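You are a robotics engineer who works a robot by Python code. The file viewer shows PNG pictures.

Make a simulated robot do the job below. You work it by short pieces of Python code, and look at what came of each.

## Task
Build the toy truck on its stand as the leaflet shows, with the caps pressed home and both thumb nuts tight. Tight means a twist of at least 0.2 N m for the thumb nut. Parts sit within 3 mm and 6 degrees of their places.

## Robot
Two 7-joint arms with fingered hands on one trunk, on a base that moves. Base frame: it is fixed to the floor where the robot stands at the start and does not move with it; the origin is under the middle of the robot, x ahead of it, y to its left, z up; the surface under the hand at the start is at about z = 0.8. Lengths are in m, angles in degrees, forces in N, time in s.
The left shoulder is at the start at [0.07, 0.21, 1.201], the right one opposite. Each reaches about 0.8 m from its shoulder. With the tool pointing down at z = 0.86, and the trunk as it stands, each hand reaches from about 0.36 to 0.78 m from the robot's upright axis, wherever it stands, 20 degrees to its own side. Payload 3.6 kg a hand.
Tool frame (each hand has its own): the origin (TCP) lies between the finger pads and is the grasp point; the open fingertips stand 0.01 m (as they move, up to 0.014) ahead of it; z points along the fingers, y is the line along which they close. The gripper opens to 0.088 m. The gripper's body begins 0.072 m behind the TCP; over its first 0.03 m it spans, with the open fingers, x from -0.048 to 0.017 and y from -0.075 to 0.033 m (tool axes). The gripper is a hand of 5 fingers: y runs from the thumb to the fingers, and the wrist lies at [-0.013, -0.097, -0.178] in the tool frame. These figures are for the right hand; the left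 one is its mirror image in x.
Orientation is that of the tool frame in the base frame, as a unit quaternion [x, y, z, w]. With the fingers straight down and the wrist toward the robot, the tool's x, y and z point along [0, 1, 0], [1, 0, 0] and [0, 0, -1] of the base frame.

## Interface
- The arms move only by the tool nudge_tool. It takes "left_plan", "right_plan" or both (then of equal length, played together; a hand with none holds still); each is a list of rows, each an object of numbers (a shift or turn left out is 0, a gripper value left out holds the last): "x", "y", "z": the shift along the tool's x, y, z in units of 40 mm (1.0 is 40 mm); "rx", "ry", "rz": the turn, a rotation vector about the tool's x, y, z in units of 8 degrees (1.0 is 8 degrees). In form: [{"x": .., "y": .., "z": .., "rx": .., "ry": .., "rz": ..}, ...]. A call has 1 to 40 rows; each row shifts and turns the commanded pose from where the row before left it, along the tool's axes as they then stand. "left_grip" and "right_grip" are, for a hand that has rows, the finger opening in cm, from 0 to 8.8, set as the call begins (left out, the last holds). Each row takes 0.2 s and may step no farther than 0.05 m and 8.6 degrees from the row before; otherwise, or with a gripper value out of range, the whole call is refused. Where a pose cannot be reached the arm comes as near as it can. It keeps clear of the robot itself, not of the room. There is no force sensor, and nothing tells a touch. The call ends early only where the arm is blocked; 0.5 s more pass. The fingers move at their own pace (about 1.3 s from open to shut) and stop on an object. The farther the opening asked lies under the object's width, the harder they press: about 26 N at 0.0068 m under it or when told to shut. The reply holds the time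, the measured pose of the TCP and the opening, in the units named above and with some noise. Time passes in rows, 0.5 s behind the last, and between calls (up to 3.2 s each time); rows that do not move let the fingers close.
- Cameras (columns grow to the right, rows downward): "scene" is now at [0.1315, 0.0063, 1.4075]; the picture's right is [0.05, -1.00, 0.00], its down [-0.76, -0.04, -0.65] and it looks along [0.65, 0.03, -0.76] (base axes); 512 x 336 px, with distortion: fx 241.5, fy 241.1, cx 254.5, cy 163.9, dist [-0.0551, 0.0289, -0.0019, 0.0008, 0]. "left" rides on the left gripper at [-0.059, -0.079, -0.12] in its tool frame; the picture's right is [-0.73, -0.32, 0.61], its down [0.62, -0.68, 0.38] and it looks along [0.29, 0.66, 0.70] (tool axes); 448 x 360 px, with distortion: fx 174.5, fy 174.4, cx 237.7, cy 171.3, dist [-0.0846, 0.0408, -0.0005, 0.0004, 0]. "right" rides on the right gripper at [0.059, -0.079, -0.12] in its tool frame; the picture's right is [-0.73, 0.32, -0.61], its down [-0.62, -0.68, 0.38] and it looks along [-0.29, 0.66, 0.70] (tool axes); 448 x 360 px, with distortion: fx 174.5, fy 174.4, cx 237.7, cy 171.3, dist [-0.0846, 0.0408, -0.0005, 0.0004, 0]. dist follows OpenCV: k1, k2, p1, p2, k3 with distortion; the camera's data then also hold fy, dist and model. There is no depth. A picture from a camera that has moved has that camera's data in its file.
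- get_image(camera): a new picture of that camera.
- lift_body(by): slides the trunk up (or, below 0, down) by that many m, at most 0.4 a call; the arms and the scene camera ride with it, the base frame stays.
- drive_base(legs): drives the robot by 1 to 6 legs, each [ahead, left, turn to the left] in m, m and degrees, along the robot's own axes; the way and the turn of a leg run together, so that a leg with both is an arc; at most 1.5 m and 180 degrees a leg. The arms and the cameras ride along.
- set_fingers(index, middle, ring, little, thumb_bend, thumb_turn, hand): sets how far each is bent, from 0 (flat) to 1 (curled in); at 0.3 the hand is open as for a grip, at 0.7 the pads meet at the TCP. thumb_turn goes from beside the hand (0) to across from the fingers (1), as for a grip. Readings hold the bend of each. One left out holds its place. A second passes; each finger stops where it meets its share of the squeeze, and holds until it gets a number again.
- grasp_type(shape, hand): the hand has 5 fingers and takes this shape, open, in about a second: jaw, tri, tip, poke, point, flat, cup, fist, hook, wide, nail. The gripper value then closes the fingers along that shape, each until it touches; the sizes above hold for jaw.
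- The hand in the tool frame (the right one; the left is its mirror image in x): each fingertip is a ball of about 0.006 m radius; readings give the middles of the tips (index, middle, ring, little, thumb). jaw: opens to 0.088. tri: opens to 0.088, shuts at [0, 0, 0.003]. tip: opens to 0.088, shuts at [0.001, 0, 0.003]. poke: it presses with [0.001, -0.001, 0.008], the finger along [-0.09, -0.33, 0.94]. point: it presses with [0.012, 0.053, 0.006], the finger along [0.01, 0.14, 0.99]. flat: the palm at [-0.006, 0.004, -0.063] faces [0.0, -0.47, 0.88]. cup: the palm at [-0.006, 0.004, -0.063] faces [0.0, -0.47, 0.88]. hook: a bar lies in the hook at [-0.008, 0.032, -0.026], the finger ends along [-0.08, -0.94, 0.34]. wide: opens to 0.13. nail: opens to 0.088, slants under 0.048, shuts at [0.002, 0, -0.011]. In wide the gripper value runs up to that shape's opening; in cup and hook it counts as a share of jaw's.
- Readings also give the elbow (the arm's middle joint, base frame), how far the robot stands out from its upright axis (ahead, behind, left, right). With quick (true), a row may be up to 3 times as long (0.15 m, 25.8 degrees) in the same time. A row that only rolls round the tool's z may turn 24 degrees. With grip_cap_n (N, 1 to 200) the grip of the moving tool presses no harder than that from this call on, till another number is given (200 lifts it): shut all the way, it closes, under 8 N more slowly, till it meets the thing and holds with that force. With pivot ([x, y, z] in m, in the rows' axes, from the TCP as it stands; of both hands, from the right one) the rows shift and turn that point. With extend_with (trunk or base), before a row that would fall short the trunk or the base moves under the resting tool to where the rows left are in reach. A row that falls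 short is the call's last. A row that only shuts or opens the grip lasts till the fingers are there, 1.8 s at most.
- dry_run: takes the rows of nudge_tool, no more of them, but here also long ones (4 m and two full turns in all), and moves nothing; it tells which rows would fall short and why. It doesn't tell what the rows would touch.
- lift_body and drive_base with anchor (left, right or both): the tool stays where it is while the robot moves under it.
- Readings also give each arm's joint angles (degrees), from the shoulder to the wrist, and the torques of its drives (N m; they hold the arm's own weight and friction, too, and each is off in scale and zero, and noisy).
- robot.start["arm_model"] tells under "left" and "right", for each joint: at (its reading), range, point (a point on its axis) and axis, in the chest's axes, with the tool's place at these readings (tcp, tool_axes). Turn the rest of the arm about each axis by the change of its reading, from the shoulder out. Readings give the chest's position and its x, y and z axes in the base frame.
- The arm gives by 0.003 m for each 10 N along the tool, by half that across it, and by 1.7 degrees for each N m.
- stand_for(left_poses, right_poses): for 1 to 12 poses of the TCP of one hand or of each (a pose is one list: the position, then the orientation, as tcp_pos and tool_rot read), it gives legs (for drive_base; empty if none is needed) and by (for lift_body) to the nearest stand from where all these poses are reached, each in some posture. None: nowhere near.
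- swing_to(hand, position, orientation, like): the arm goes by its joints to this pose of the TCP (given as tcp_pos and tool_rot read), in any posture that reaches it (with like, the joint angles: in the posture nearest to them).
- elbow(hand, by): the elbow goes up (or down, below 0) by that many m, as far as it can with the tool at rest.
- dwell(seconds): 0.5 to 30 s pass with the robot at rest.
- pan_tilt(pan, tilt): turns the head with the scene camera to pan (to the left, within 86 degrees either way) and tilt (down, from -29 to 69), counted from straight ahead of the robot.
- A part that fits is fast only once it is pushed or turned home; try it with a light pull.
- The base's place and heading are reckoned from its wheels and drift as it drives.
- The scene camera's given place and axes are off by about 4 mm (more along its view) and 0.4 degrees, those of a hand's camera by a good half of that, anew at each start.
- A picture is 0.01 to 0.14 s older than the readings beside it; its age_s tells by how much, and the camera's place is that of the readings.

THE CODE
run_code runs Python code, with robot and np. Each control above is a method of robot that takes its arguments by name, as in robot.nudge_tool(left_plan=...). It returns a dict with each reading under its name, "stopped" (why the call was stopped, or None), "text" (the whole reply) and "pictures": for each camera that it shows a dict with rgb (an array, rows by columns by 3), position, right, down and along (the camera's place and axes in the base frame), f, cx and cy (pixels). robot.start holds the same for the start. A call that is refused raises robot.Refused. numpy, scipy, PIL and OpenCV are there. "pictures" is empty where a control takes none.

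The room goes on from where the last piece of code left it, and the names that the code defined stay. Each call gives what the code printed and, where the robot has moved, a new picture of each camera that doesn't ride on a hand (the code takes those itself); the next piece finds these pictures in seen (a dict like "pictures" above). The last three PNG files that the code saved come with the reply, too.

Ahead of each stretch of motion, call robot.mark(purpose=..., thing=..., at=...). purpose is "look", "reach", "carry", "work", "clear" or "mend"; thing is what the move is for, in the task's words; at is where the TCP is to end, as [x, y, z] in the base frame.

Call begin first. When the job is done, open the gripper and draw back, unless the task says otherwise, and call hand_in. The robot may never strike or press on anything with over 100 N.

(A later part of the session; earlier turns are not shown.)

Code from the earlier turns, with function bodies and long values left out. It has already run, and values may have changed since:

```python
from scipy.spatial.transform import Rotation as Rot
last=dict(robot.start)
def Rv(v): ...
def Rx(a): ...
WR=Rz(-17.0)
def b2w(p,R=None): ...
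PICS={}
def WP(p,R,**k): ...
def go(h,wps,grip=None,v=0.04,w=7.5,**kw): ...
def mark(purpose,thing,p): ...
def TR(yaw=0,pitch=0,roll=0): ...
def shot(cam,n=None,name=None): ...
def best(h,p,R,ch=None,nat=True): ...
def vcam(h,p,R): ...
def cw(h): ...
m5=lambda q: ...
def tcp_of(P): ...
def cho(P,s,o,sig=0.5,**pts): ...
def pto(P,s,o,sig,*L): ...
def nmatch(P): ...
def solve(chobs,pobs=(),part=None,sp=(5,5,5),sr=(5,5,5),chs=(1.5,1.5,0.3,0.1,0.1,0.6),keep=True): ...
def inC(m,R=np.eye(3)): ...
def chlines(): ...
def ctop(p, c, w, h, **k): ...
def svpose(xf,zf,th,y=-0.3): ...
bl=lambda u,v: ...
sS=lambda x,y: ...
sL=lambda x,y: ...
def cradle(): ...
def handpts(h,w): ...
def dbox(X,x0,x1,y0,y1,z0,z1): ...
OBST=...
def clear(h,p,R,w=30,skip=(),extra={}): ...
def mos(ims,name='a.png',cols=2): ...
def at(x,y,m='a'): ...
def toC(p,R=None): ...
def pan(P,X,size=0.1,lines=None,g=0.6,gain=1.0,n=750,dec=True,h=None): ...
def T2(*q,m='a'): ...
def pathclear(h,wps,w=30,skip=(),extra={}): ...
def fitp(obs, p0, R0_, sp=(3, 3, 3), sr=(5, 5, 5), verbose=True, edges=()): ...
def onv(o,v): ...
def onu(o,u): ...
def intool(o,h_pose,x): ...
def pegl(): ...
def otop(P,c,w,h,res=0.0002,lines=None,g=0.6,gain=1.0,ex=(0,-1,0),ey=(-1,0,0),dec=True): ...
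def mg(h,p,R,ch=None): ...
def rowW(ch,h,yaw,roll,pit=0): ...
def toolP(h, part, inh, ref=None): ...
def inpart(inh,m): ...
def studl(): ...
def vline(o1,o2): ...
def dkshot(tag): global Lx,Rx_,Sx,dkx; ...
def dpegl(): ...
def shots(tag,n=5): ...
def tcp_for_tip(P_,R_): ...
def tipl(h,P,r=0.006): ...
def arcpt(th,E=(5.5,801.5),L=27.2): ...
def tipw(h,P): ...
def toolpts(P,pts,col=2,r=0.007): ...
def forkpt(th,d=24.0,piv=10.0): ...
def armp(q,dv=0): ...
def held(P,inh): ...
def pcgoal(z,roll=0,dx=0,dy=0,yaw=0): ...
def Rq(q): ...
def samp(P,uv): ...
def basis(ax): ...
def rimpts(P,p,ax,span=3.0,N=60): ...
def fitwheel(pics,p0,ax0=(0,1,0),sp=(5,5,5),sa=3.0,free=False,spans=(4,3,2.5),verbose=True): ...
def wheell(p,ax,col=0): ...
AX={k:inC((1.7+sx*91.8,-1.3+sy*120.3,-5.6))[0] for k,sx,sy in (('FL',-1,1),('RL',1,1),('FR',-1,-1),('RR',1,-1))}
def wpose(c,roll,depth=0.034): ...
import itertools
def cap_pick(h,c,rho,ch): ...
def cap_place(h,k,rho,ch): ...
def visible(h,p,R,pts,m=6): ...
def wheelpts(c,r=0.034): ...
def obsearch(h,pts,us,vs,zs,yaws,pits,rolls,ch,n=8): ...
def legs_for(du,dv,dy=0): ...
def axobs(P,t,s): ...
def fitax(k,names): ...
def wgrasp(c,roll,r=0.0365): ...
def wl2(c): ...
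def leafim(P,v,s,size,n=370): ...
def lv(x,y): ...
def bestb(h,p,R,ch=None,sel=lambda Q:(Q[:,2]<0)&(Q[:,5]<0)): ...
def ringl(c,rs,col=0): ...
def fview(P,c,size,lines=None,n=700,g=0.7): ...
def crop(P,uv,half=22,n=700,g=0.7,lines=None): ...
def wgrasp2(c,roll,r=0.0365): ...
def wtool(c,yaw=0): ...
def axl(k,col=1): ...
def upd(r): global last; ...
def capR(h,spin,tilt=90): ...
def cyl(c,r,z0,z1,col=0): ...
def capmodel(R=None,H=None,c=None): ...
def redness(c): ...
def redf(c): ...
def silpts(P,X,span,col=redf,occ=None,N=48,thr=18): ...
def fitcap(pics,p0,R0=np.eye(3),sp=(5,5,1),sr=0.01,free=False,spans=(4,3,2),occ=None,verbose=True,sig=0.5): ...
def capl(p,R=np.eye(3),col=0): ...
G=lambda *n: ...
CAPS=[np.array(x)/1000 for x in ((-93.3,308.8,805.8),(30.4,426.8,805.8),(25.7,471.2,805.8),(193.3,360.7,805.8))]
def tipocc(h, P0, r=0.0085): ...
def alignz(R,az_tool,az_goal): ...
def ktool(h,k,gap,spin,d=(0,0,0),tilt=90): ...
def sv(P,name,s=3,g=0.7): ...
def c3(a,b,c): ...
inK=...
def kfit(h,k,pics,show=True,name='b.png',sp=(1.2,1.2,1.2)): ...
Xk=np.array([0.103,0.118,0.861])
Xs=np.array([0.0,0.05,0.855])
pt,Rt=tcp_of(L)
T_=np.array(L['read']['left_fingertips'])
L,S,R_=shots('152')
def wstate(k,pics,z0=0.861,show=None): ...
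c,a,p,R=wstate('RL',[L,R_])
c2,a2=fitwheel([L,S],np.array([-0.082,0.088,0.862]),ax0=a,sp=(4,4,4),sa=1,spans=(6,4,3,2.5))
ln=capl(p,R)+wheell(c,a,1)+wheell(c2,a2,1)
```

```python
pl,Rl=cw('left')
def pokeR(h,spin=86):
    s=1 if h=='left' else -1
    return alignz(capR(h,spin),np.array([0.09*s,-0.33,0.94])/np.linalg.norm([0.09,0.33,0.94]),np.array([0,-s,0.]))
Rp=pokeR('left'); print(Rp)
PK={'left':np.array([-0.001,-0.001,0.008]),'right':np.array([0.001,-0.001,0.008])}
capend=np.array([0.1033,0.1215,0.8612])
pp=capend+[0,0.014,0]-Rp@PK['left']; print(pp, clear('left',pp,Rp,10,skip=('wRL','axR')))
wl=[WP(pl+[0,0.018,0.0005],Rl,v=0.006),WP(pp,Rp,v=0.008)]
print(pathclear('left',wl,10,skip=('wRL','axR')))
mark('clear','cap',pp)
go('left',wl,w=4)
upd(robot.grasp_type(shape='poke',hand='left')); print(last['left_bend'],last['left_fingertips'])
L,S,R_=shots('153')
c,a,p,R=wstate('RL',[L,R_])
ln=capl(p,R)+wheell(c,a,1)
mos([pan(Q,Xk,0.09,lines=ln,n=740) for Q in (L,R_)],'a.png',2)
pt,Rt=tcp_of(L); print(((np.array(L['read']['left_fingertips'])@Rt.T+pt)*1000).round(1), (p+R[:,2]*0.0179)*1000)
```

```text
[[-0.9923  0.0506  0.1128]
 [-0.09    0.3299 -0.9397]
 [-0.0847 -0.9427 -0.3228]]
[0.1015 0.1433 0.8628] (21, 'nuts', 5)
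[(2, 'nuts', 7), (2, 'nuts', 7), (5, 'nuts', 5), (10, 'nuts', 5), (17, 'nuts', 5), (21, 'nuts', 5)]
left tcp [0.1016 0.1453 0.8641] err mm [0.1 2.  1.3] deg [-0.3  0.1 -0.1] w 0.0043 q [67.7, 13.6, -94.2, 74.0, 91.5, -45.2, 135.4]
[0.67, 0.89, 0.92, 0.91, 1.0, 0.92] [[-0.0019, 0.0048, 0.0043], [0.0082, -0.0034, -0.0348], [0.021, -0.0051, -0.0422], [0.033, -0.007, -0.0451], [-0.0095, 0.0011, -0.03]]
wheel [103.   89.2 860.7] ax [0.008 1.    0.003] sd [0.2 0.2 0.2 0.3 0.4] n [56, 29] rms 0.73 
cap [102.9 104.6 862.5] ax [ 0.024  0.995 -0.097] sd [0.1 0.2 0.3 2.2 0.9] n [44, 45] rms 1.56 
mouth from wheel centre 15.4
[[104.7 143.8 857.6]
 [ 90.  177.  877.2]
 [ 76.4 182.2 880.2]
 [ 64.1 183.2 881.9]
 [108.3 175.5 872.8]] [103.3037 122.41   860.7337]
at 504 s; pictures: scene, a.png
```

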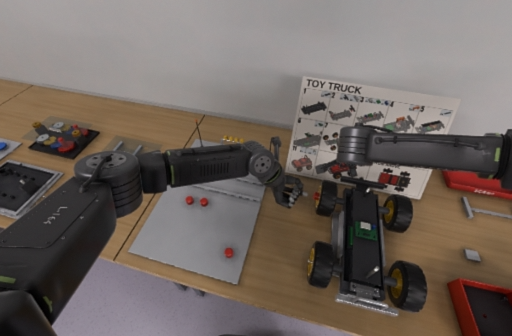

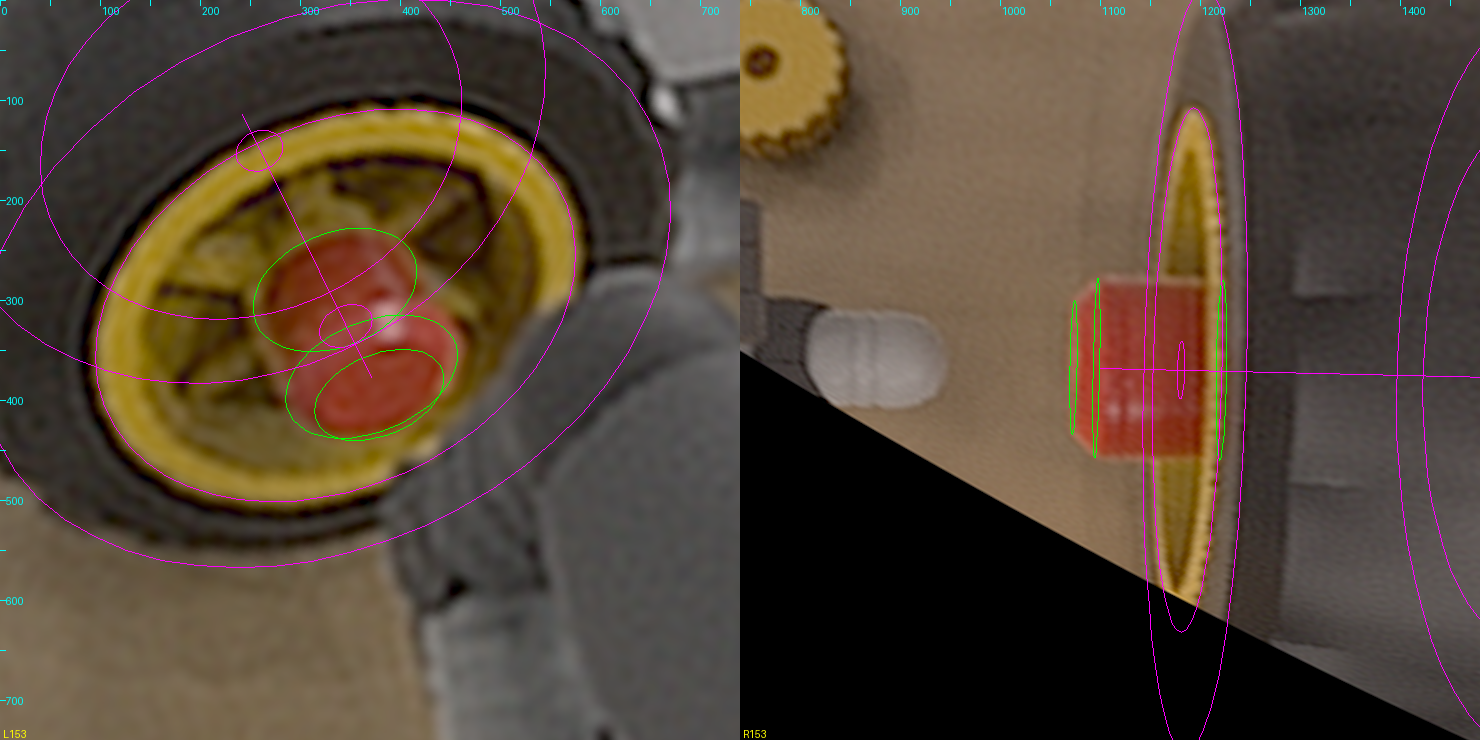

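```python
pl,Rl=cw('left')
tg=pl+[-0.0014,-0.0215,0.0032]
mark('work','cap',tg)
go('left',[WP(pl+[-0.0014,-0.012,0.0032],Rl,v=0.005),WP(tg,Rl,v=0.002)],w=4)
L=shot('left',5,name='L154'); R_=shot('right',5,name='R154')
mos([pan(PICS['R153'],Xk,0.05,n=740),pan(R_,Xk,0.05,n=740)],'a.png',2)
print(L['read']['left_bend'],(np.array(L['read']['left_fingertips'])*1000).round(1)[0], tcp_of(L)[0]*1000, cw('left')[0]*1000)
```

```text
left tcp [0.1011 0.1288 0.8666] err mm [0.9 7.  0.6] deg [0.  0.2 0.1] w 0.0001 q [68.2, 11.0, -94.5, 73.4, 89.8, -45.5, 138.6]
[0.71, 0.93, 0.95, 0.96, 1.0, 1.0] [-2.   1.3  3.2] [101.3576 128.552  866.5099] [100.1852 121.7602 865.9552]
at 507 s; pictures: scene, a.png
```

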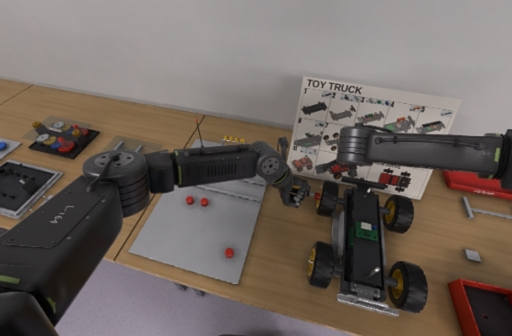

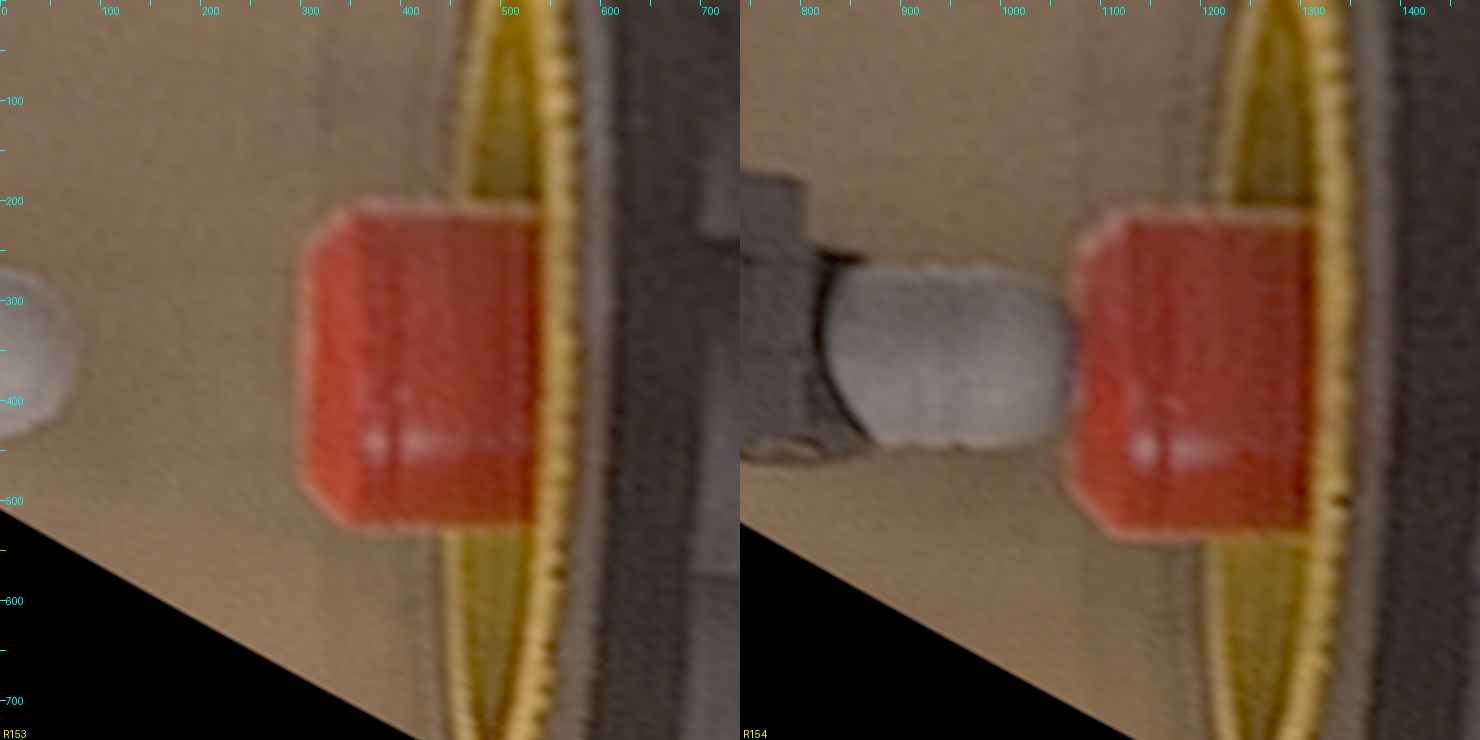

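```python
pl,Rl=cw('left')
tg=pl+[0,-0.005,0]
mark('work','cap',tg)
go('left',[WP(tg,Rl,v=0.0015)],w=4)
L=shot('left',5,name='L155'); R_=shot('right',5,name='R155')
mos([pan(PICS['R154'],Xk,0.05,n=740),pan(R_,Xk,0.05,n=740)],'a.png',2)
print(L['read']['left_bend'],(np.array(L['read']['left_fingertips'])*1000).round(1)[0], tcp_of(L)[0]*1000, cw('left')[0]*1000)
for n in ('L153','L154','L155'): print(PICS[n]['read'].get('left_joint_torques') or [ (k,v) for k,v in PICS[n]['read'].items() if 'torq' in k and 'left' in k])
```

```text
left tcp [0.1021 0.1277 0.8655] err mm [ 1.9 10.9 -0.5] deg [ 0.3  0.3 -0. ] w 0.0001 q [68.1, 10.5, -94.5, 72.9, 89.6, -45.6, 138.8]
[0.71, 0.93, 0.95, 0.96, 1.0, 1.0] [-1.3  0.6  2. ] [101.765  128.3007 866.1171] [100.1852 116.7602 865.9552]
[('left_joint torques', [14.35, -0.01, 5.47, 1.27, 0.15, 0.37, -0.1])]
[('left_joint torques', [13.62, -5.35, 6.08, 4.03, 0.75, 0.92, -0.2])]
[('left_joint torques', [13.31, -10.46, 7.45, 5.86, 1.31, 2.02, -0.32])]
at 508 s; pictures: scene, a.png
```

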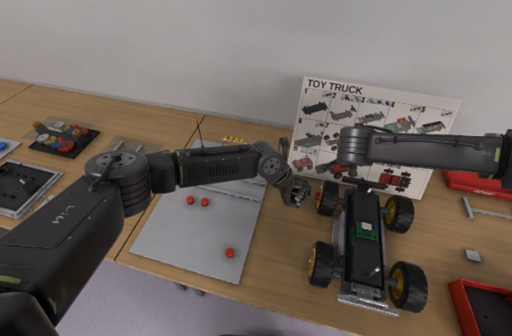

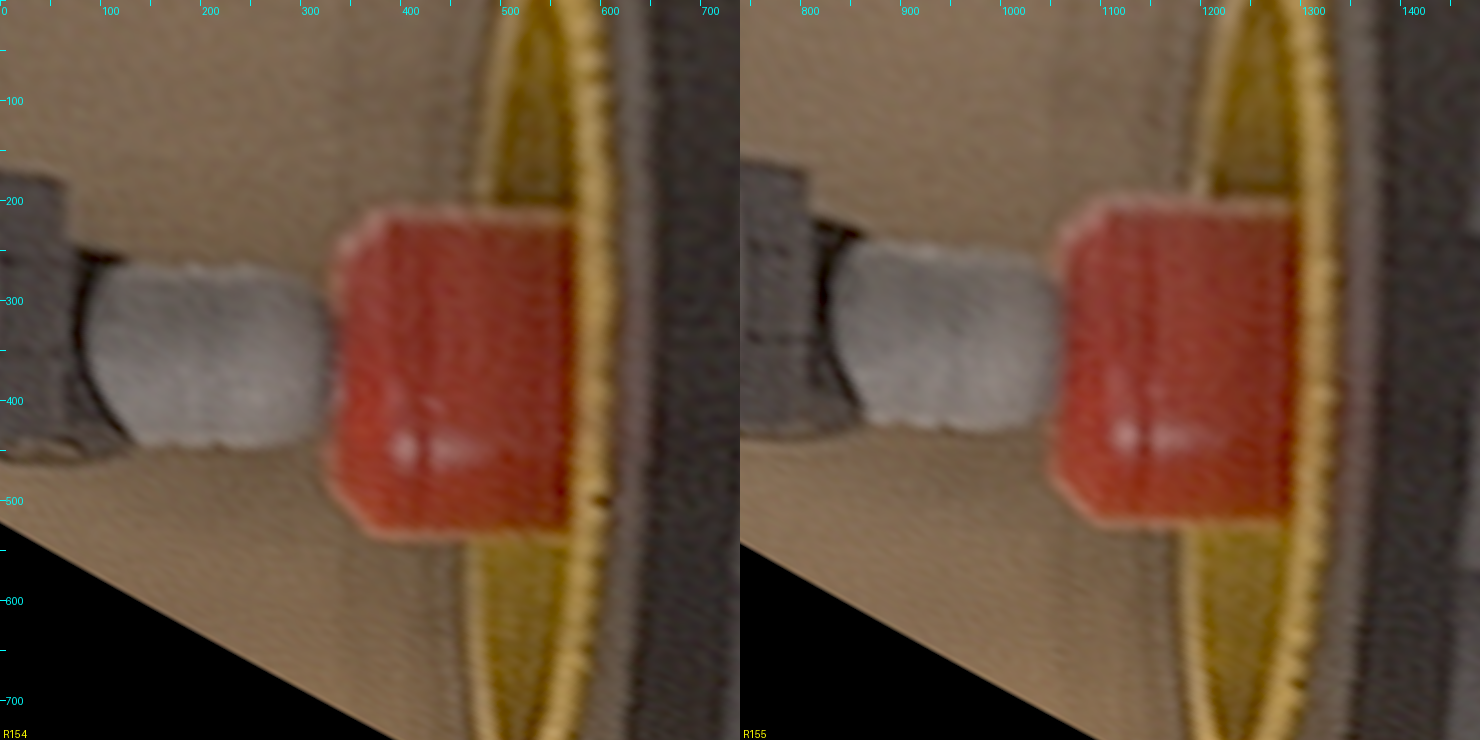

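```python
def jacW(h,rd):
    M=robot.start['arm_model'][h]; q=np.array([v for k,v in rd.items() if k.startswith(h) and 'joint' in k and 'torq' not in k][0]); dq=q-np.array(M['at'])
    Rr=np.eye(3); t=np.zeros(3); A=[];Pn=[]
    for i in range(7):
        a=Rr@np.array(M['axis'][i]); p=Rr@np.array(M['point'][i])+t; A.append(a); Pn.append(p)
        Ri=Rv(a/np.linalg.norm(a)*dq[i]); Rr=Ri@Rr; t=Ri@(t-p)+p
    tc=Rr@np.array(M['tcp'])+t; Rc=np.array(rd['chest axes']).T
    Rw=WR.T@Rc if False else None
    J=np.array([np.r_[np.cross(a,tc-p),a] for a,p in zip(A,Pn)])
    # chest -> W rotation
    Rb=b2w(np.zeros(3),Rc)[1]
    return np.c_[J[:,:3]@Rb.T,J[:,3:]@Rb.T]
def force(h,rd1,rd0,torque=False):
    J=jacW(h,rd1); dt=np.array(rd1[h+'_joint torques'])-np.array(rd0[h+'_joint torques'])
    w=np.array([1,1,1,1,2,2,2.])
    Jx=J if torque else J[:,:3]
    f=np.linalg.lstsq(Jx*w[:,None],dt*w,rcond=None)[0]
    return f.round(2),(dt-Jx@f).round(2)
for n in ('L154','L155'): print(force('left',PICS[n]['read'],PICS['L153']['read']))
for n in ('L145','L148','L149','L150'): print(n,force('left',PICS[n]['read'],PICS['L147']['read']))
```

```text
(array([-0.93, -8.44, -0.09]), array([ 0.21, -0.2 , -0.09, -0.03, -0.11, -0.12,  0.04]))
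(array([  1.47, -18.11,  -0.96]), array([ 0.16, -0.24,  0.02, -0.2 , -0.04, -0.16, -0.03]))
L145 (array([-0.02, -5.66,  1.55]), array([ 0.48, -0.2 , -0.33, -0.19, -0.13, -0.12, -0.03]))
L148 (array([ 0.39, -2.33,  0.52]), array([ 0.33, -0.35, -0.03, -0.59, -0.06, -0.21, -0.08]))
L149 (array([ 1.12, -1.41, -1.32]), array([ 0.27, -0.11, -0.19, -0.12, -0.07, -0.07, -0.04]))
L150 (array([-11.26,  -4.43,   5.7 ]), array([-0.21,  0.12,  0.09,  0.14,  0.08,  0.07,  0.09]))
at 508 s; pictures: none, as the robot has not moved
```

```python
pl,Rl=cw('left')
tg=pl+[-0.0005,-0.005,0]
mark('work','cap',tg)
go('left',[WP(tg,Rl,v=0.0015)],w=4)
L=shot('left',5,name='L156'); R_=shot('right',5,name='R156')
mos([pan(PICS['R155'],Xk,0.05,n=740),pan(R_,Xk,0.05,n=740)],'a.png',2)
print(L['read']['left_bend'],(np.array(L['read']['left_fingertips'])*1000).round(1)[0], tcp_of(L)[0]*1000, cw('left')[0]*1000)
print(force('left',L['read'],PICS['L153']['read']))
```

```text
left tcp [0.1021 0.128  0.8658] err mm [ 2.4 16.2 -0.2] deg [0.2 0.2 0.5] w 0.0001 q [68.2, 10.3, -94.5, 72.9, 89.2, -45.6, 139.4]
[0.71, 0.93, 0.95, 0.96, 1.0, 1.0] [-1.8  0.8  3. ] [100.9777 128.1863 865.6872] [ 99.6852 111.7602 865.9552]
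(array([  1.35, -28.26,  -3.04]), array([ 0.59, -0.66, -0.15, -0.41, -0.17, -0.41,  0.05]))
at 509 s; pictures: scene, a.png
```

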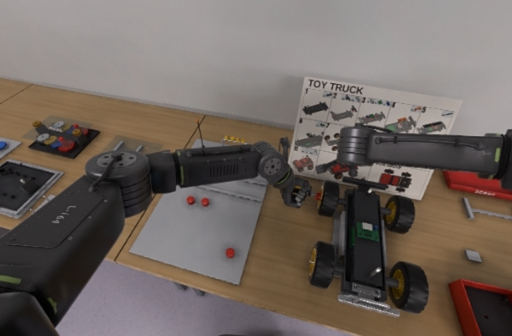

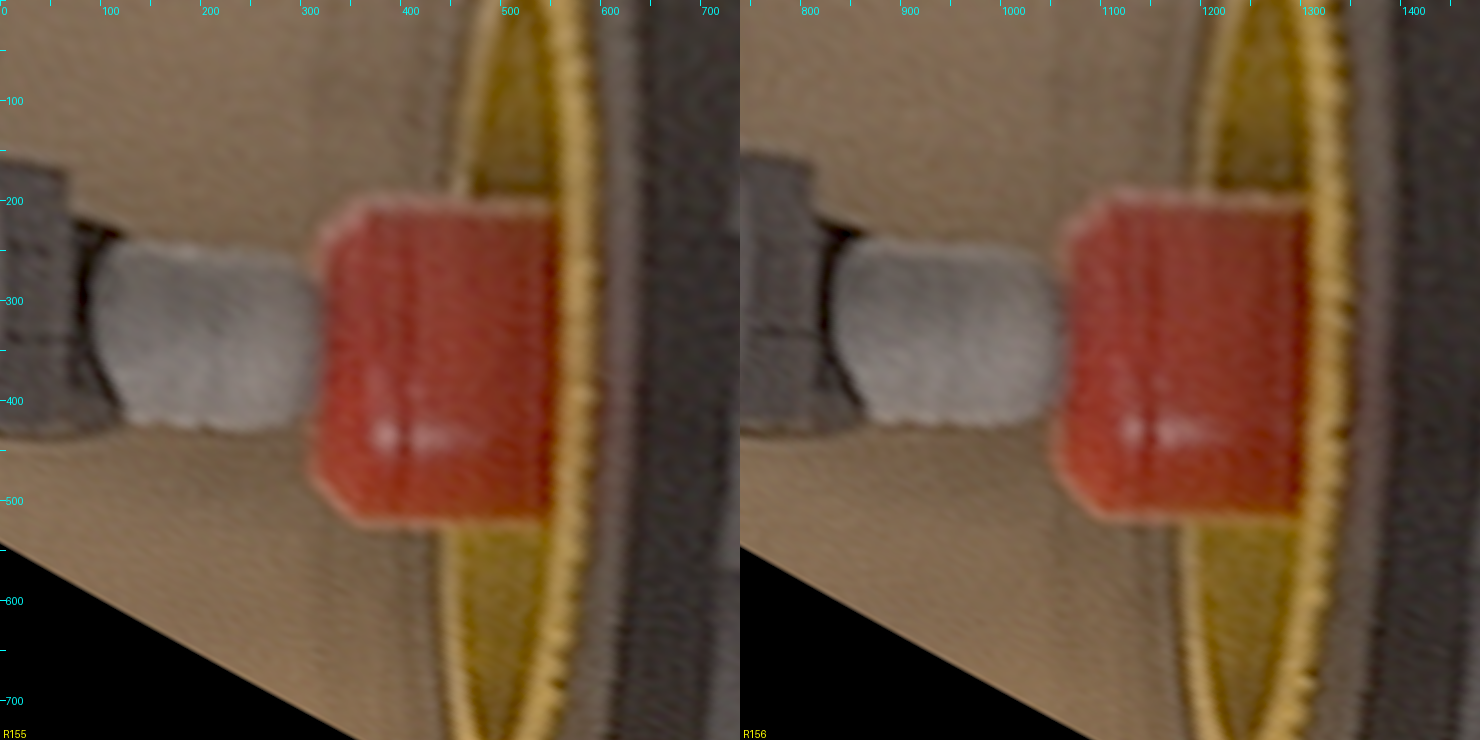

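```python
pl,Rl=cw('left')
Rg=alignz(capR('left',86),np.array([0,0,1.]),np.array([0,-1.,0])); Rg=Rx(4)@Rg
pg=np.array([0.1030,0.1155,0.8608])-Rg@np.array([-0.0003,-0.0002,0.003])-np.array([0.0003,0.002,0.0005])
pre=pg-Rg[:,2]*0.022
print(pg,clear('left',pg,Rg,30,skip=('wRL','axR')),clear('left',pre,Rg,60,skip=('wRL','axR')),clear('left',pre,Rg,88,skip=('wRL','axR')))
for z in (0,0.005,0.01,0.015): print(z,clear('left',pre+[0,0,z],Rg,88,skip=('wRL','axR')))
```

```text
[0.1024 0.1165 0.8603] (7, 'nuts', 7) (-3, 'nuts', 5) (-11, 'nuts', 5)
0 (-11, 'nuts', 5)
0.005 (-6, 'nuts', 3)
0.01 (-6, 'nuts', 3)
0.015 (-1, 'nuts', 3)
at 509 s; pictures: none, as the robot has not moved
```

```python
ps=np.array([0.1015,0.146,0.874])
print(clear('left',ps,Rl,88))
wl2=[WP(pg-Rg[:,2]*0.02+[0,0,0.003],Rx(3)@Rg,v=0.004),WP(pg,Rg,v=0.005)]
mark('clear','cap',ps)
go('left',[WP(np.array([0.1005,0.132,0.866]),Rl,v=0.008),WP(ps,Rl,v=0.008)],w=4)
upd(robot.grasp_type(shape='tri',hand='left'))
print(pathclear('left',wl2,32,skip=('wRL','axR')))
```

```text
(2, 'nuts', 3)
left tcp [0.1019 0.1467 0.8758] err mm [0.4 0.7 1.8] deg [ 0.   0.2 -0.1] w 0.0001 q [69.2, 14.3, -94.5, 75.7, 91.7, -45.7, 136.9]
[(22, 'nuts', 5), (18, 'nuts', 5), (14, 'nuts', 5), (11, 'nuts', 5), (8, 'nuts', 5), (7, 'nuts', 5), (6, 'nuts', 5), (7, 'nuts', 7)]
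at 512 s; pictures: scene
```

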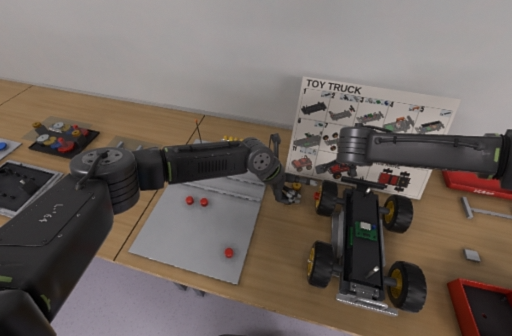

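```python
mark('reach','cap',pg)
wl2=[WP(pg-Rg[:,2]*0.02+[0,0,0.003],Rx(3)@Rg,v=0.003),WP(pg+[0,0.0005,0],Rg,v=0.005)]
go('left',wl2,grip=2.5,w=3.5,grip_cap_n=7)
L=shot('left',3,name='L157'); R_=shot('right',3,name='R157')
pt,Rt=tcp_of(L); print(((np.array(L['read']['left_fingertips'])@Rt.T+pt)*1000).round(1)[[0,1,4]])
mos([pan(L,Xk,0.07,n=740),pan(R_,Xk,0.05,n=740)],'a.png',2)
```

```text
left tcp [0.1038 0.1181 0.8616] err mm [1.4 1.1 1.3] deg [-0.1  0.1 -0.3] w 0.0257 q [57.8, 8.7, -82.3, 60.2, 107.4, -48.0, 105.9]
[[112.  115.8 843. ]
 [ 98.4 117.3 841.4]
 [102.8 114.7 879.9]]
at 514 s; pictures: scene, a.png
```

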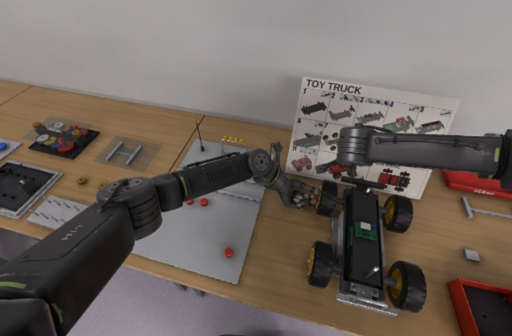

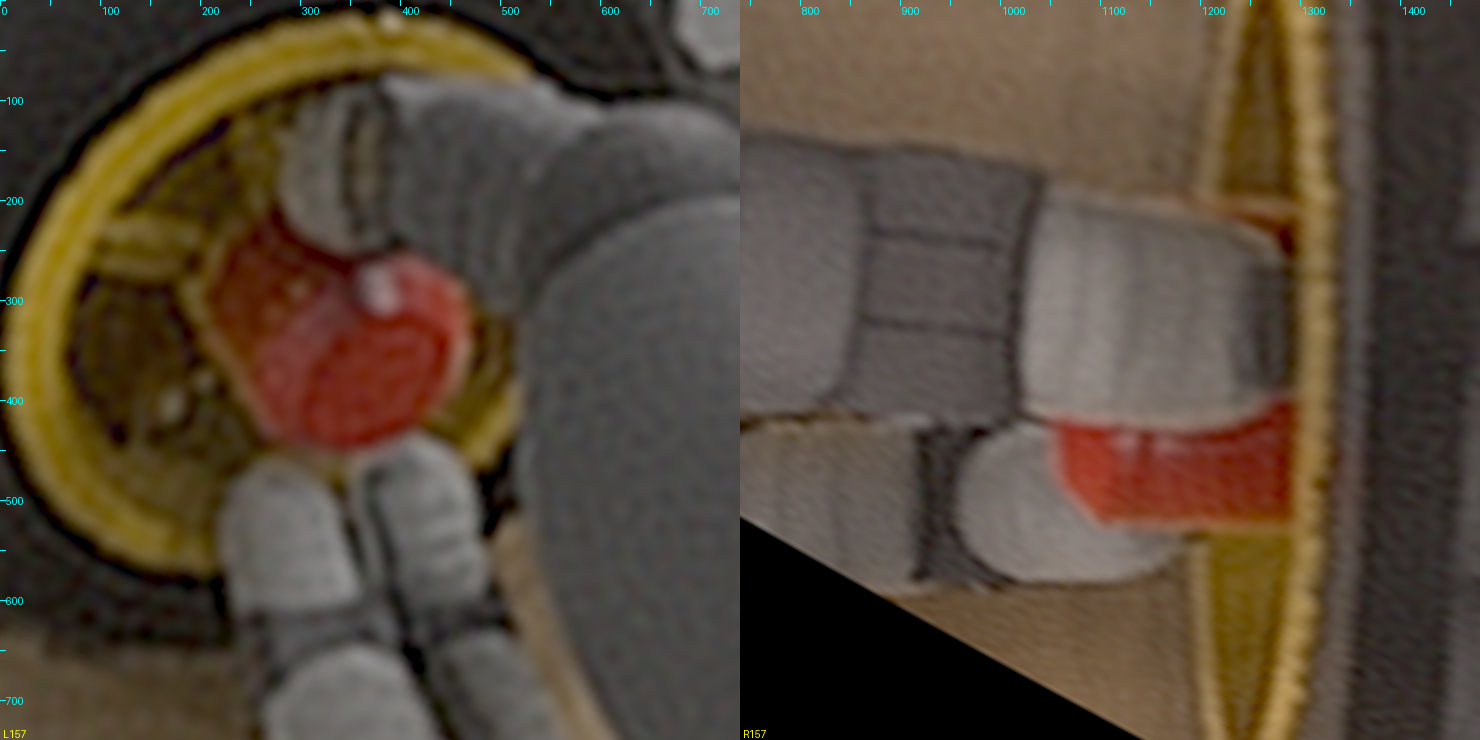

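```python
pl,Rl=cw('left'); p1_=pl+[-0.0008,-0.0015,-0.0005]
mark('work','cap',p1_+[0,0.006,0])
go('left',[WP(p1_,Rl,v=0.0006)],grip=0,hold=3,grip_cap_n=7)
rd0=dict(last)
go('left',[WP(p1_+[0,0.007,0],Rl,v=0.0012)])
L=shot('left',3,name='L158'); R_=shot('right',3,name='R158')
pt,Rt=tcp_of(L); print(((np.array(L['read']['left_fingertips'])@Rt.T+pt)*1000).round(1)[[0,1,4]])
print(force('left',L['read'],rd0),force('left',L['read'],PICS['L157']['read']))
mos([pan(PICS['R157'],Xk,0.05,n=740),pan(R_,Xk,0.05,n=740)],'a.png',2)
```

```text
left tcp [0.1032 0.1172 0.8606] err mm [1.6 1.7 0.8] deg [-0.2  0.1 -0.1] w 0.0151 q [57.6, 8.8, -82.4, 60.7, 107.2, -47.7, 106.2]
left tcp [0.102  0.1197 0.8608] err mm [ 0.4 -2.8  1. ] deg [-0.2  0.1 -0.3] w 0.0146 q [57.5, 9.4, -82.1, 61.0, 107.3, -48.0, 105.8]
[[109.9 117.3 848.4]
 [ 95.9 115.9 848.1]
 [102.  116.9 877.3]]
(array([0.39, 8.56, 0.08]), array([-0.38,  0.18,  0.32,  0.22,  0.02,  0.09,  0.03])) (array([-1.79,  7.94,  0.65]), array([-0.1 ,  0.19, -0.01,  0.39, -0.06,  0.11,  0.1 ]))
at 518 s; pictures: scene, a.png
```

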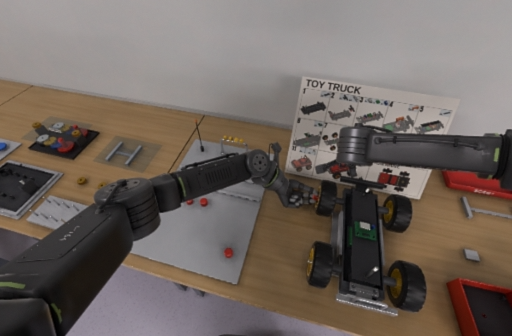

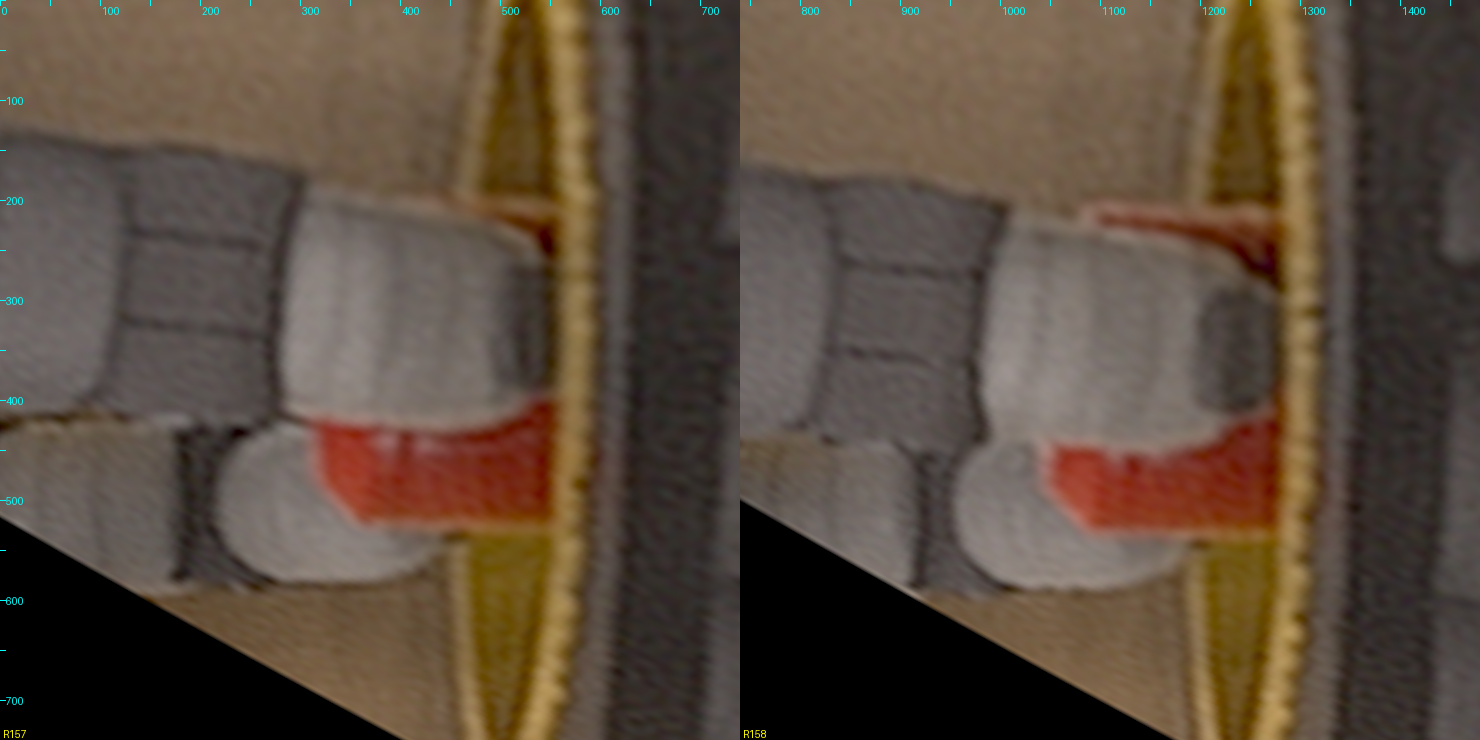

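```python
print(CAPS)
c3_=np.array([0.0257,0.4712,0.8188])
for y in (-60,-45,-20,0,20,45,55,65): print(y,best('left',c3_,TR(y)))
print('FL')
for sp_ in (50,60,70,80,90): print(sp_,best('left',np.array([-0.082,0.125,0.861]),capR('left',sp_)),clear('left',np.array([-0.082,0.117,0.861]),capR('left',sp_),15,skip=('wFL','axF')))
pts=[np.array([-0.082,0.115,0.861])+d for d in ([0,0,0],[0,0.013,0.011],[0,0.013,-0.011],[0,-0.008,0],[0.016,0.005,0],[-0.02,0.005,0])]
for u in (-0.03,-0.01):
  for y,pt,ro in ((15,0,-25),(15,10,-25),(25,0,-25),(25,0,-35),(30,-10,-35)):
    p=np.array([u,0.045,0.935]);R=TR(y,pt,ro); print(u,y,pt,ro,vcam('right',p,R)['position'].round(3),visible('right',p,R,pts),best('right',p,R),clear('right',p,R,40))
```

```text
[array([-0.0933,  0.3088,  0.8058]), array([0.0304, 0.4268, 0.8058]), array([0.0257, 0.4712, 0.8058]), array([0.1933, 0.3607, 0.8058])]
-60 (44, [68, 53, -98, 86, 112, -37, -58], [-0.26, 0.65, 1.13])
-45 (50, [63, 56, -93, 93, 91, -31, -29], [-0.28, 0.65, 1.12])
-20 (42, [47, 57, -75, 102, 49, -39, 22], [-0.3, 0.65, 1.09])
0 (37, [70, 55, -106, 107, 28, -43, 72], [-0.26, 0.65, 1.14])
20 (25, [82, 48, -122, 108, 25, -56, 103], [-0.22, 0.63, 1.17])
45 (13, [89, 36, -132, 106, 37, -68, 129], [-0.17, 0.59, 1.19])
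55 (11, [92, 30, -136, 103, 46, -70, 138], [-0.15, 0.57, 1.2])
65 (9, [93, 27, -137, 100, 53, -72, 145], [-0.14, 0.56, 1.21])
FL
50 (32, [-3, 16, -40, 112, 51, -48, 87], [-0.41, 0.45, 0.91]) (7, 'table', 8)
60 (32, [6, 23, -50, 112, 52, -47, 105], [-0.37, 0.49, 0.93]) (9, 'table', 8)
70 (33, [15, 26, -57, 111, 57, -48, 118], [-0.33, 0.51, 0.94]) (13, 'table', 8)
80 (35, [28, 30, -69, 109, 66, -45, 129], [-0.29, 0.54, 0.97]) (15, 'table', 7)
90 (37, [37, 30, -78, 107, 77, -43, 135], [-0.25, 0.55, 1.0]) (17, 'table', 6)
-0.03 15 0 -25 [-0.135  0.127  1.02 ] True (-3, [117, 23, -148, 146, 41, -84, 120], [-0.03, -0.08, 1.32]) (31, 'wFL', 9)
-0.03 15 10 -25 [-0.149  0.124  1.005] True (-4, [-19, -3, -19, 148, -36, -83, -9], [-0.39, -0.02, 0.91]) (28, 'wFL', 9)
-0.03 25 0 -25 [-0.148  0.108  1.02 ] True (-4, [-16, -26, -7, 148, -29, -85, -44], [-0.39, 0.1, 0.94]) (30, 'wFL', 0)
-0.03 25 0 -35 [-0.154  0.12   1.   ] True (-2, [-19, -15, -17, 146, -40, -82, -34], [-0.4, 0.05, 0.93]) (30, 'wFL', 0)
-0.03 30 -10 -35 [-0.149  0.115  1.013] True (0, [117, 22, -147, 144, 43, -81, 98], [-0.03, -0.07, 1.32]) (25, 'wFL', 0)
-0.01 15 0 -25 [-0.115  0.127  1.02 ] False (-1, [117, 27, -147, 143, 41, -82, 114], [-0.03, -0.1, 1.32]) (31, 'wFL', 9)
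-0.01 15 10 -25 [-0.129  0.124  1.005] False (-2, [-16, -6, -15, 146, -34, -82, -12], [-0.37, 0.0, 0.91]) (29, 'wFL', 9)
-0.01 25 0 -25 [-0.128  0.108  1.02 ] True (-1, [115, 34, -148, 145, 30, -81, 104], [-0.03, -0.13, 1.3]) (34, 'deck', 9)
-0.01 25 0 -35 [-0.134  0.12   1.   ] False (1, [-16, -21, -12, 143, -39, -79, -40], [-0.38, 0.08, 0.93]) (35, 'deck', 9)
-0.01 30 -10 -35 [-0.129  0.115  1.013] True (1, [117, 26, -146, 141, 43, -79, 93], [-0.03, -0.09, 1.32]) (39, 'deck', 9)
at 518 s; pictures: none, as the robot has not moved
```

```python
pts=[np.array([-0.082,0.115,0.861])+d for d in ([0,0,0],[0,0.010,0.011],[0,0.010,-0.011],[0,-0.008,0],[0.014,0.005,0],[-0.014,0.005,0])]
out=[]
for u,v,z,y,pt,ro in itertools.product(np.arange(-0.10,0.08,0.03),np.arange(-0.02,0.2,0.03),(0.935,0.96),(-15,0,15,30,45,60,90,120),(-40,-20,0,20),(-60,-40,-20,0,20)):
    p=np.array([u,v,z]); R=TR(y,pt,ro); c=p+R@np.array([0.059,-0.079,-0.12])
    if c[1]<0.114 or c[1]>0.15 or v>0.09: continue
    if visible('right',p,R,pts,m=3):
        out.append((np.linalg.norm(pts[0]-c),u,v,z,y,pt,ro,c.round(3).tolist()))
out.sort(); print(len(out)); k=0
for o_ in out:
    p=np.array(o_[1:4]); R=TR(*o_[4:7])
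    m=best('right',p,R)
    if m[0]<5: continue
    cl=clear('right',p,R,40)
    if cl[0]<10: continue
    print(np.round(o_[:7],3),o_[7],m,cl); k+=1
    if k>10: break
for nm in ('L158','L157','L149','L148','L147','L145','L144'):
    P=PICS[nm]; 
    c,a=fitwheel([P],np.array([0.103,0.0888,0.861]),sp=(3,0.05,3),sa=0.05,verbose=False)
    pk,Rk=held(P,inK)
    if nm in('L158','L157'): pk=np.array([0.103,0.1038,0.8615]); Rk=alignz(np.eye(3),np.array([0,0,1.]),np.array([0,1.,0]))
    p,R=fitcap([P],pk,Rk,sp=(3,0.3,3),sr=2,occ=tipocc('left',P),verbose=False); print(nm,((p-c)*1000).round(1),R[:,2].round(3))
```

```text
535
[  0.089  -0.01    0.07    0.935  30.     20.    -60.   ] [-0.144, 0.147, 0.916] (12, [-28, -6, -27, 132, -79, -50, 2], [-0.44, -0.01, 0.93]) (14, 'wFL', 9)
[  0.093  -0.04    0.04    0.935  15.     20.    -60.   ] [-0.149, 0.149, 0.916] (13, [-29, -7, -30, 131, -91, -65, 10], [-0.44, -0.0, 0.93]) (20, 'wFL', 11)
[  0.104  -0.01    0.04    0.935  30.      0.    -60.   ] [-0.145, 0.116, 0.944] (7, [-22, -6, -25, 137, -60, -67, -29], [-0.41, -0.0, 0.92]) (31, 'wFL', 22)
[  0.107  -0.04    0.04    0.935  30.     20.    -60.   ] [-0.174, 0.117, 0.916] (6, [-37, -2, -26, 138, -80, -48, 5], [-0.48, -0.03, 0.95]) (26, 'wFL', 11)
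[  0.109  -0.01    0.07    0.935  30.      0.    -60.   ] [-0.145, 0.146, 0.944] (10, [-20, -8, -29, 134, -65, -69, -27], [-0.4, 0.01, 0.92]) (22, 'wFL', 9)
[  0.112  -0.04    0.07    0.935  30.     20.    -60.   ] [-0.174, 0.147, 0.916] (10, [-34, -5, -31, 134, -85, -51, 6], [-0.47, -0.02, 0.95]) (13, 'wFL', 9)
[  0.113  -0.04    0.04    0.935  15.      0.    -60.   ] [-0.151, 0.148, 0.944] (7, [-24, -16, -28, 133, -79, -71, -20], [-0.43, 0.05, 0.94]) (29, 'wFL', 0)
[  0.117  -0.07    0.04    0.935  15.     20.    -60.   ] [-0.179, 0.149, 0.916] (11, [-34, -6, -34, 133, -95, -66, 13], [-0.47, -0.01, 0.95]) (20, 'wFL', 11)
[  0.126  -0.04    0.07    0.96   30.     20.    -60.   ] [-0.174, 0.147, 0.941] (6, [-32, -4, -33, 138, -82, -54, 0], [-0.46, -0.02, 0.94]) (37, 'wFL', 9)
[  0.128  -0.04    0.07    0.935  30.      0.    -60.   ] [-0.175, 0.146, 0.944] (7, [-25, -7, -33, 137, -70, -69, -24], [-0.43, 0.0, 0.93]) (21, 'wFL', 0)
[  0.131  -0.07    0.04    0.96   15.     20.    -60.   ] [-0.179, 0.149, 0.941] (7, [-32, -5, -36, 137, -94, -68, 8], [-0.46, -0.01, 0.94]) (24, 'studF', 9)
L158 [-0.  15.   0.9] [-0.001  1.     0.   ]
L157 [ 0.  15.   1.5] [0.005 1.    0.003]
L149 [ 0.1 17.5  0.9] [-0.022  1.    -0.007]
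L148 [ 0.5 23.5 -1.1] [-0.005  1.     0.007]
L147 [-0.1 28.1 -1.2] [-0.004  1.    -0.008]
L145 [-1.4 25.5 -2. ] [-0.01   1.    -0.002]
L144 [-0.5 32.  -1.3] [ 0.012  1.    -0.01 ]
at 518 s; pictures: none, as the robot has not moved
```

```python
pl,Rl=cw('left')
from scipy.spatial.transform import Slerp
def slerp(Ra,Rb,t): return Slerp([0,1],Rot.from_matrix([Ra,Rb]))(t).as_matrix()
Rg3=TR(15)
wl=[WP(pl+[0,-0.002,0],Rl,v=0.0008),WP(pl+[0,0.018,0.003],slerp(Rl,Rg3,0.04),v=0.008),WP(np.array([0.098,0.19,0.89]),slerp(Rl,Rg3,0.25)),WP(np.array([0.05,0.40,0.885]),slerp(Rl,Rg3,0.85)),WP(np.array([0.0257,0.4712,0.85]),Rg3,v=0.02)]
print(pathclear('left',wl,28,skip=('wRL','axR')))
print(go('left',wl,w=6.5,dry=True)['text'][:30])
```

```text
[(5, 'nuts', 5), (5, 'nuts', 5), (5, 'nuts', 5), (6, 'nuts', 5), (7, 'nuts', 5), (10, 'nuts', 5), (15, 'nuts', 5), (26, 'nuts', 5), (40, 'nuts', 3), (51, 'nuts', 1), (60, 'mat', 5), (59, 'mat', 1), (60, 'mat', 1), (61, 'mat', 1), (62, 'mat', 1), (63, 'mat', 1), (64, 'mat', 1), (64, 'mat', 1), (61, 'mat', 1), (55, 'mat', 1), (48, 'mat', 1), (40, 'mat', 1), (35, 'mat', 9)]
25 rows: every row is in reach
every row is in reach
left fin
at 518 s; pictures: scene
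```

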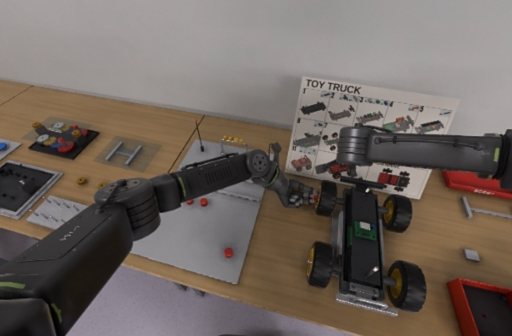

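```python
mark('reach','cap',wl[-1]['p'])
go('left',wl,w=6.5,grip=2.8)
L,S,R_=shots('159')
c,a,p,R=wstate('RL',[R_,S])
pc,Rc_=fitcap([L,S],CAPS[2]+[0,0,0.0005],occ=tipocc('left',L),sp=(4,4,0.7))
pc2,_=fitcap([L,S],CAPS[1]+[0,0,0.0005],occ=tipocc('left',L),sp=(4,4,0.7))
pt,Rt=tcp_of(L); print(pt*1000,cw('left')[0]*1000)
ln=capl(pc,Rc_)+capl(pc2,Rc_)
mos([pan(L,pc,0.12,lines=ln,n=740),pan(S,pc,0.12,lines=ln,n=740),pan(R_,Xk,0.09,n=740)],'a.png',2)
```

```text
left tcp [0.0261 0.4719 0.8523] err mm [0.4 0.7 2.3] deg [-0.2  0.4 -0.4] w 0.027 q [81.2, 52.8, -114.9, 112.4, 29.0, -56.0, 90.8]
wheel [104.7  88.6 856.1] ax [-0.007  1.     0.017] sd [1.6 0.7 3.2 0.4 0.7] n [28, 30] rms 0.37 
cap [103.4 104.3 858.5] ax [ 0.021  0.996 -0.089] sd [0.3 0.1 1.1 1.4 0.8] n [46, 46] rms 0.87 
mouth from wheel centre 15.7
cap [ 27.2 472.3 800.2] ax [-0. -0.  1.] sd [0.5 0.6 1.3 0.  0. ] n [39, 37] rms 1.15 
cap [ 32.7 426.5 801.2] ax [-0. -0.  1.] sd [0.4 0.2 1.  0.  0. ] n [48, 48] rms 0.92 
[ 26.7564 472.1428 851.6217] [ 25.7215 471.2102 850.    ]
at 524 s; pictures: scene, a.png
```

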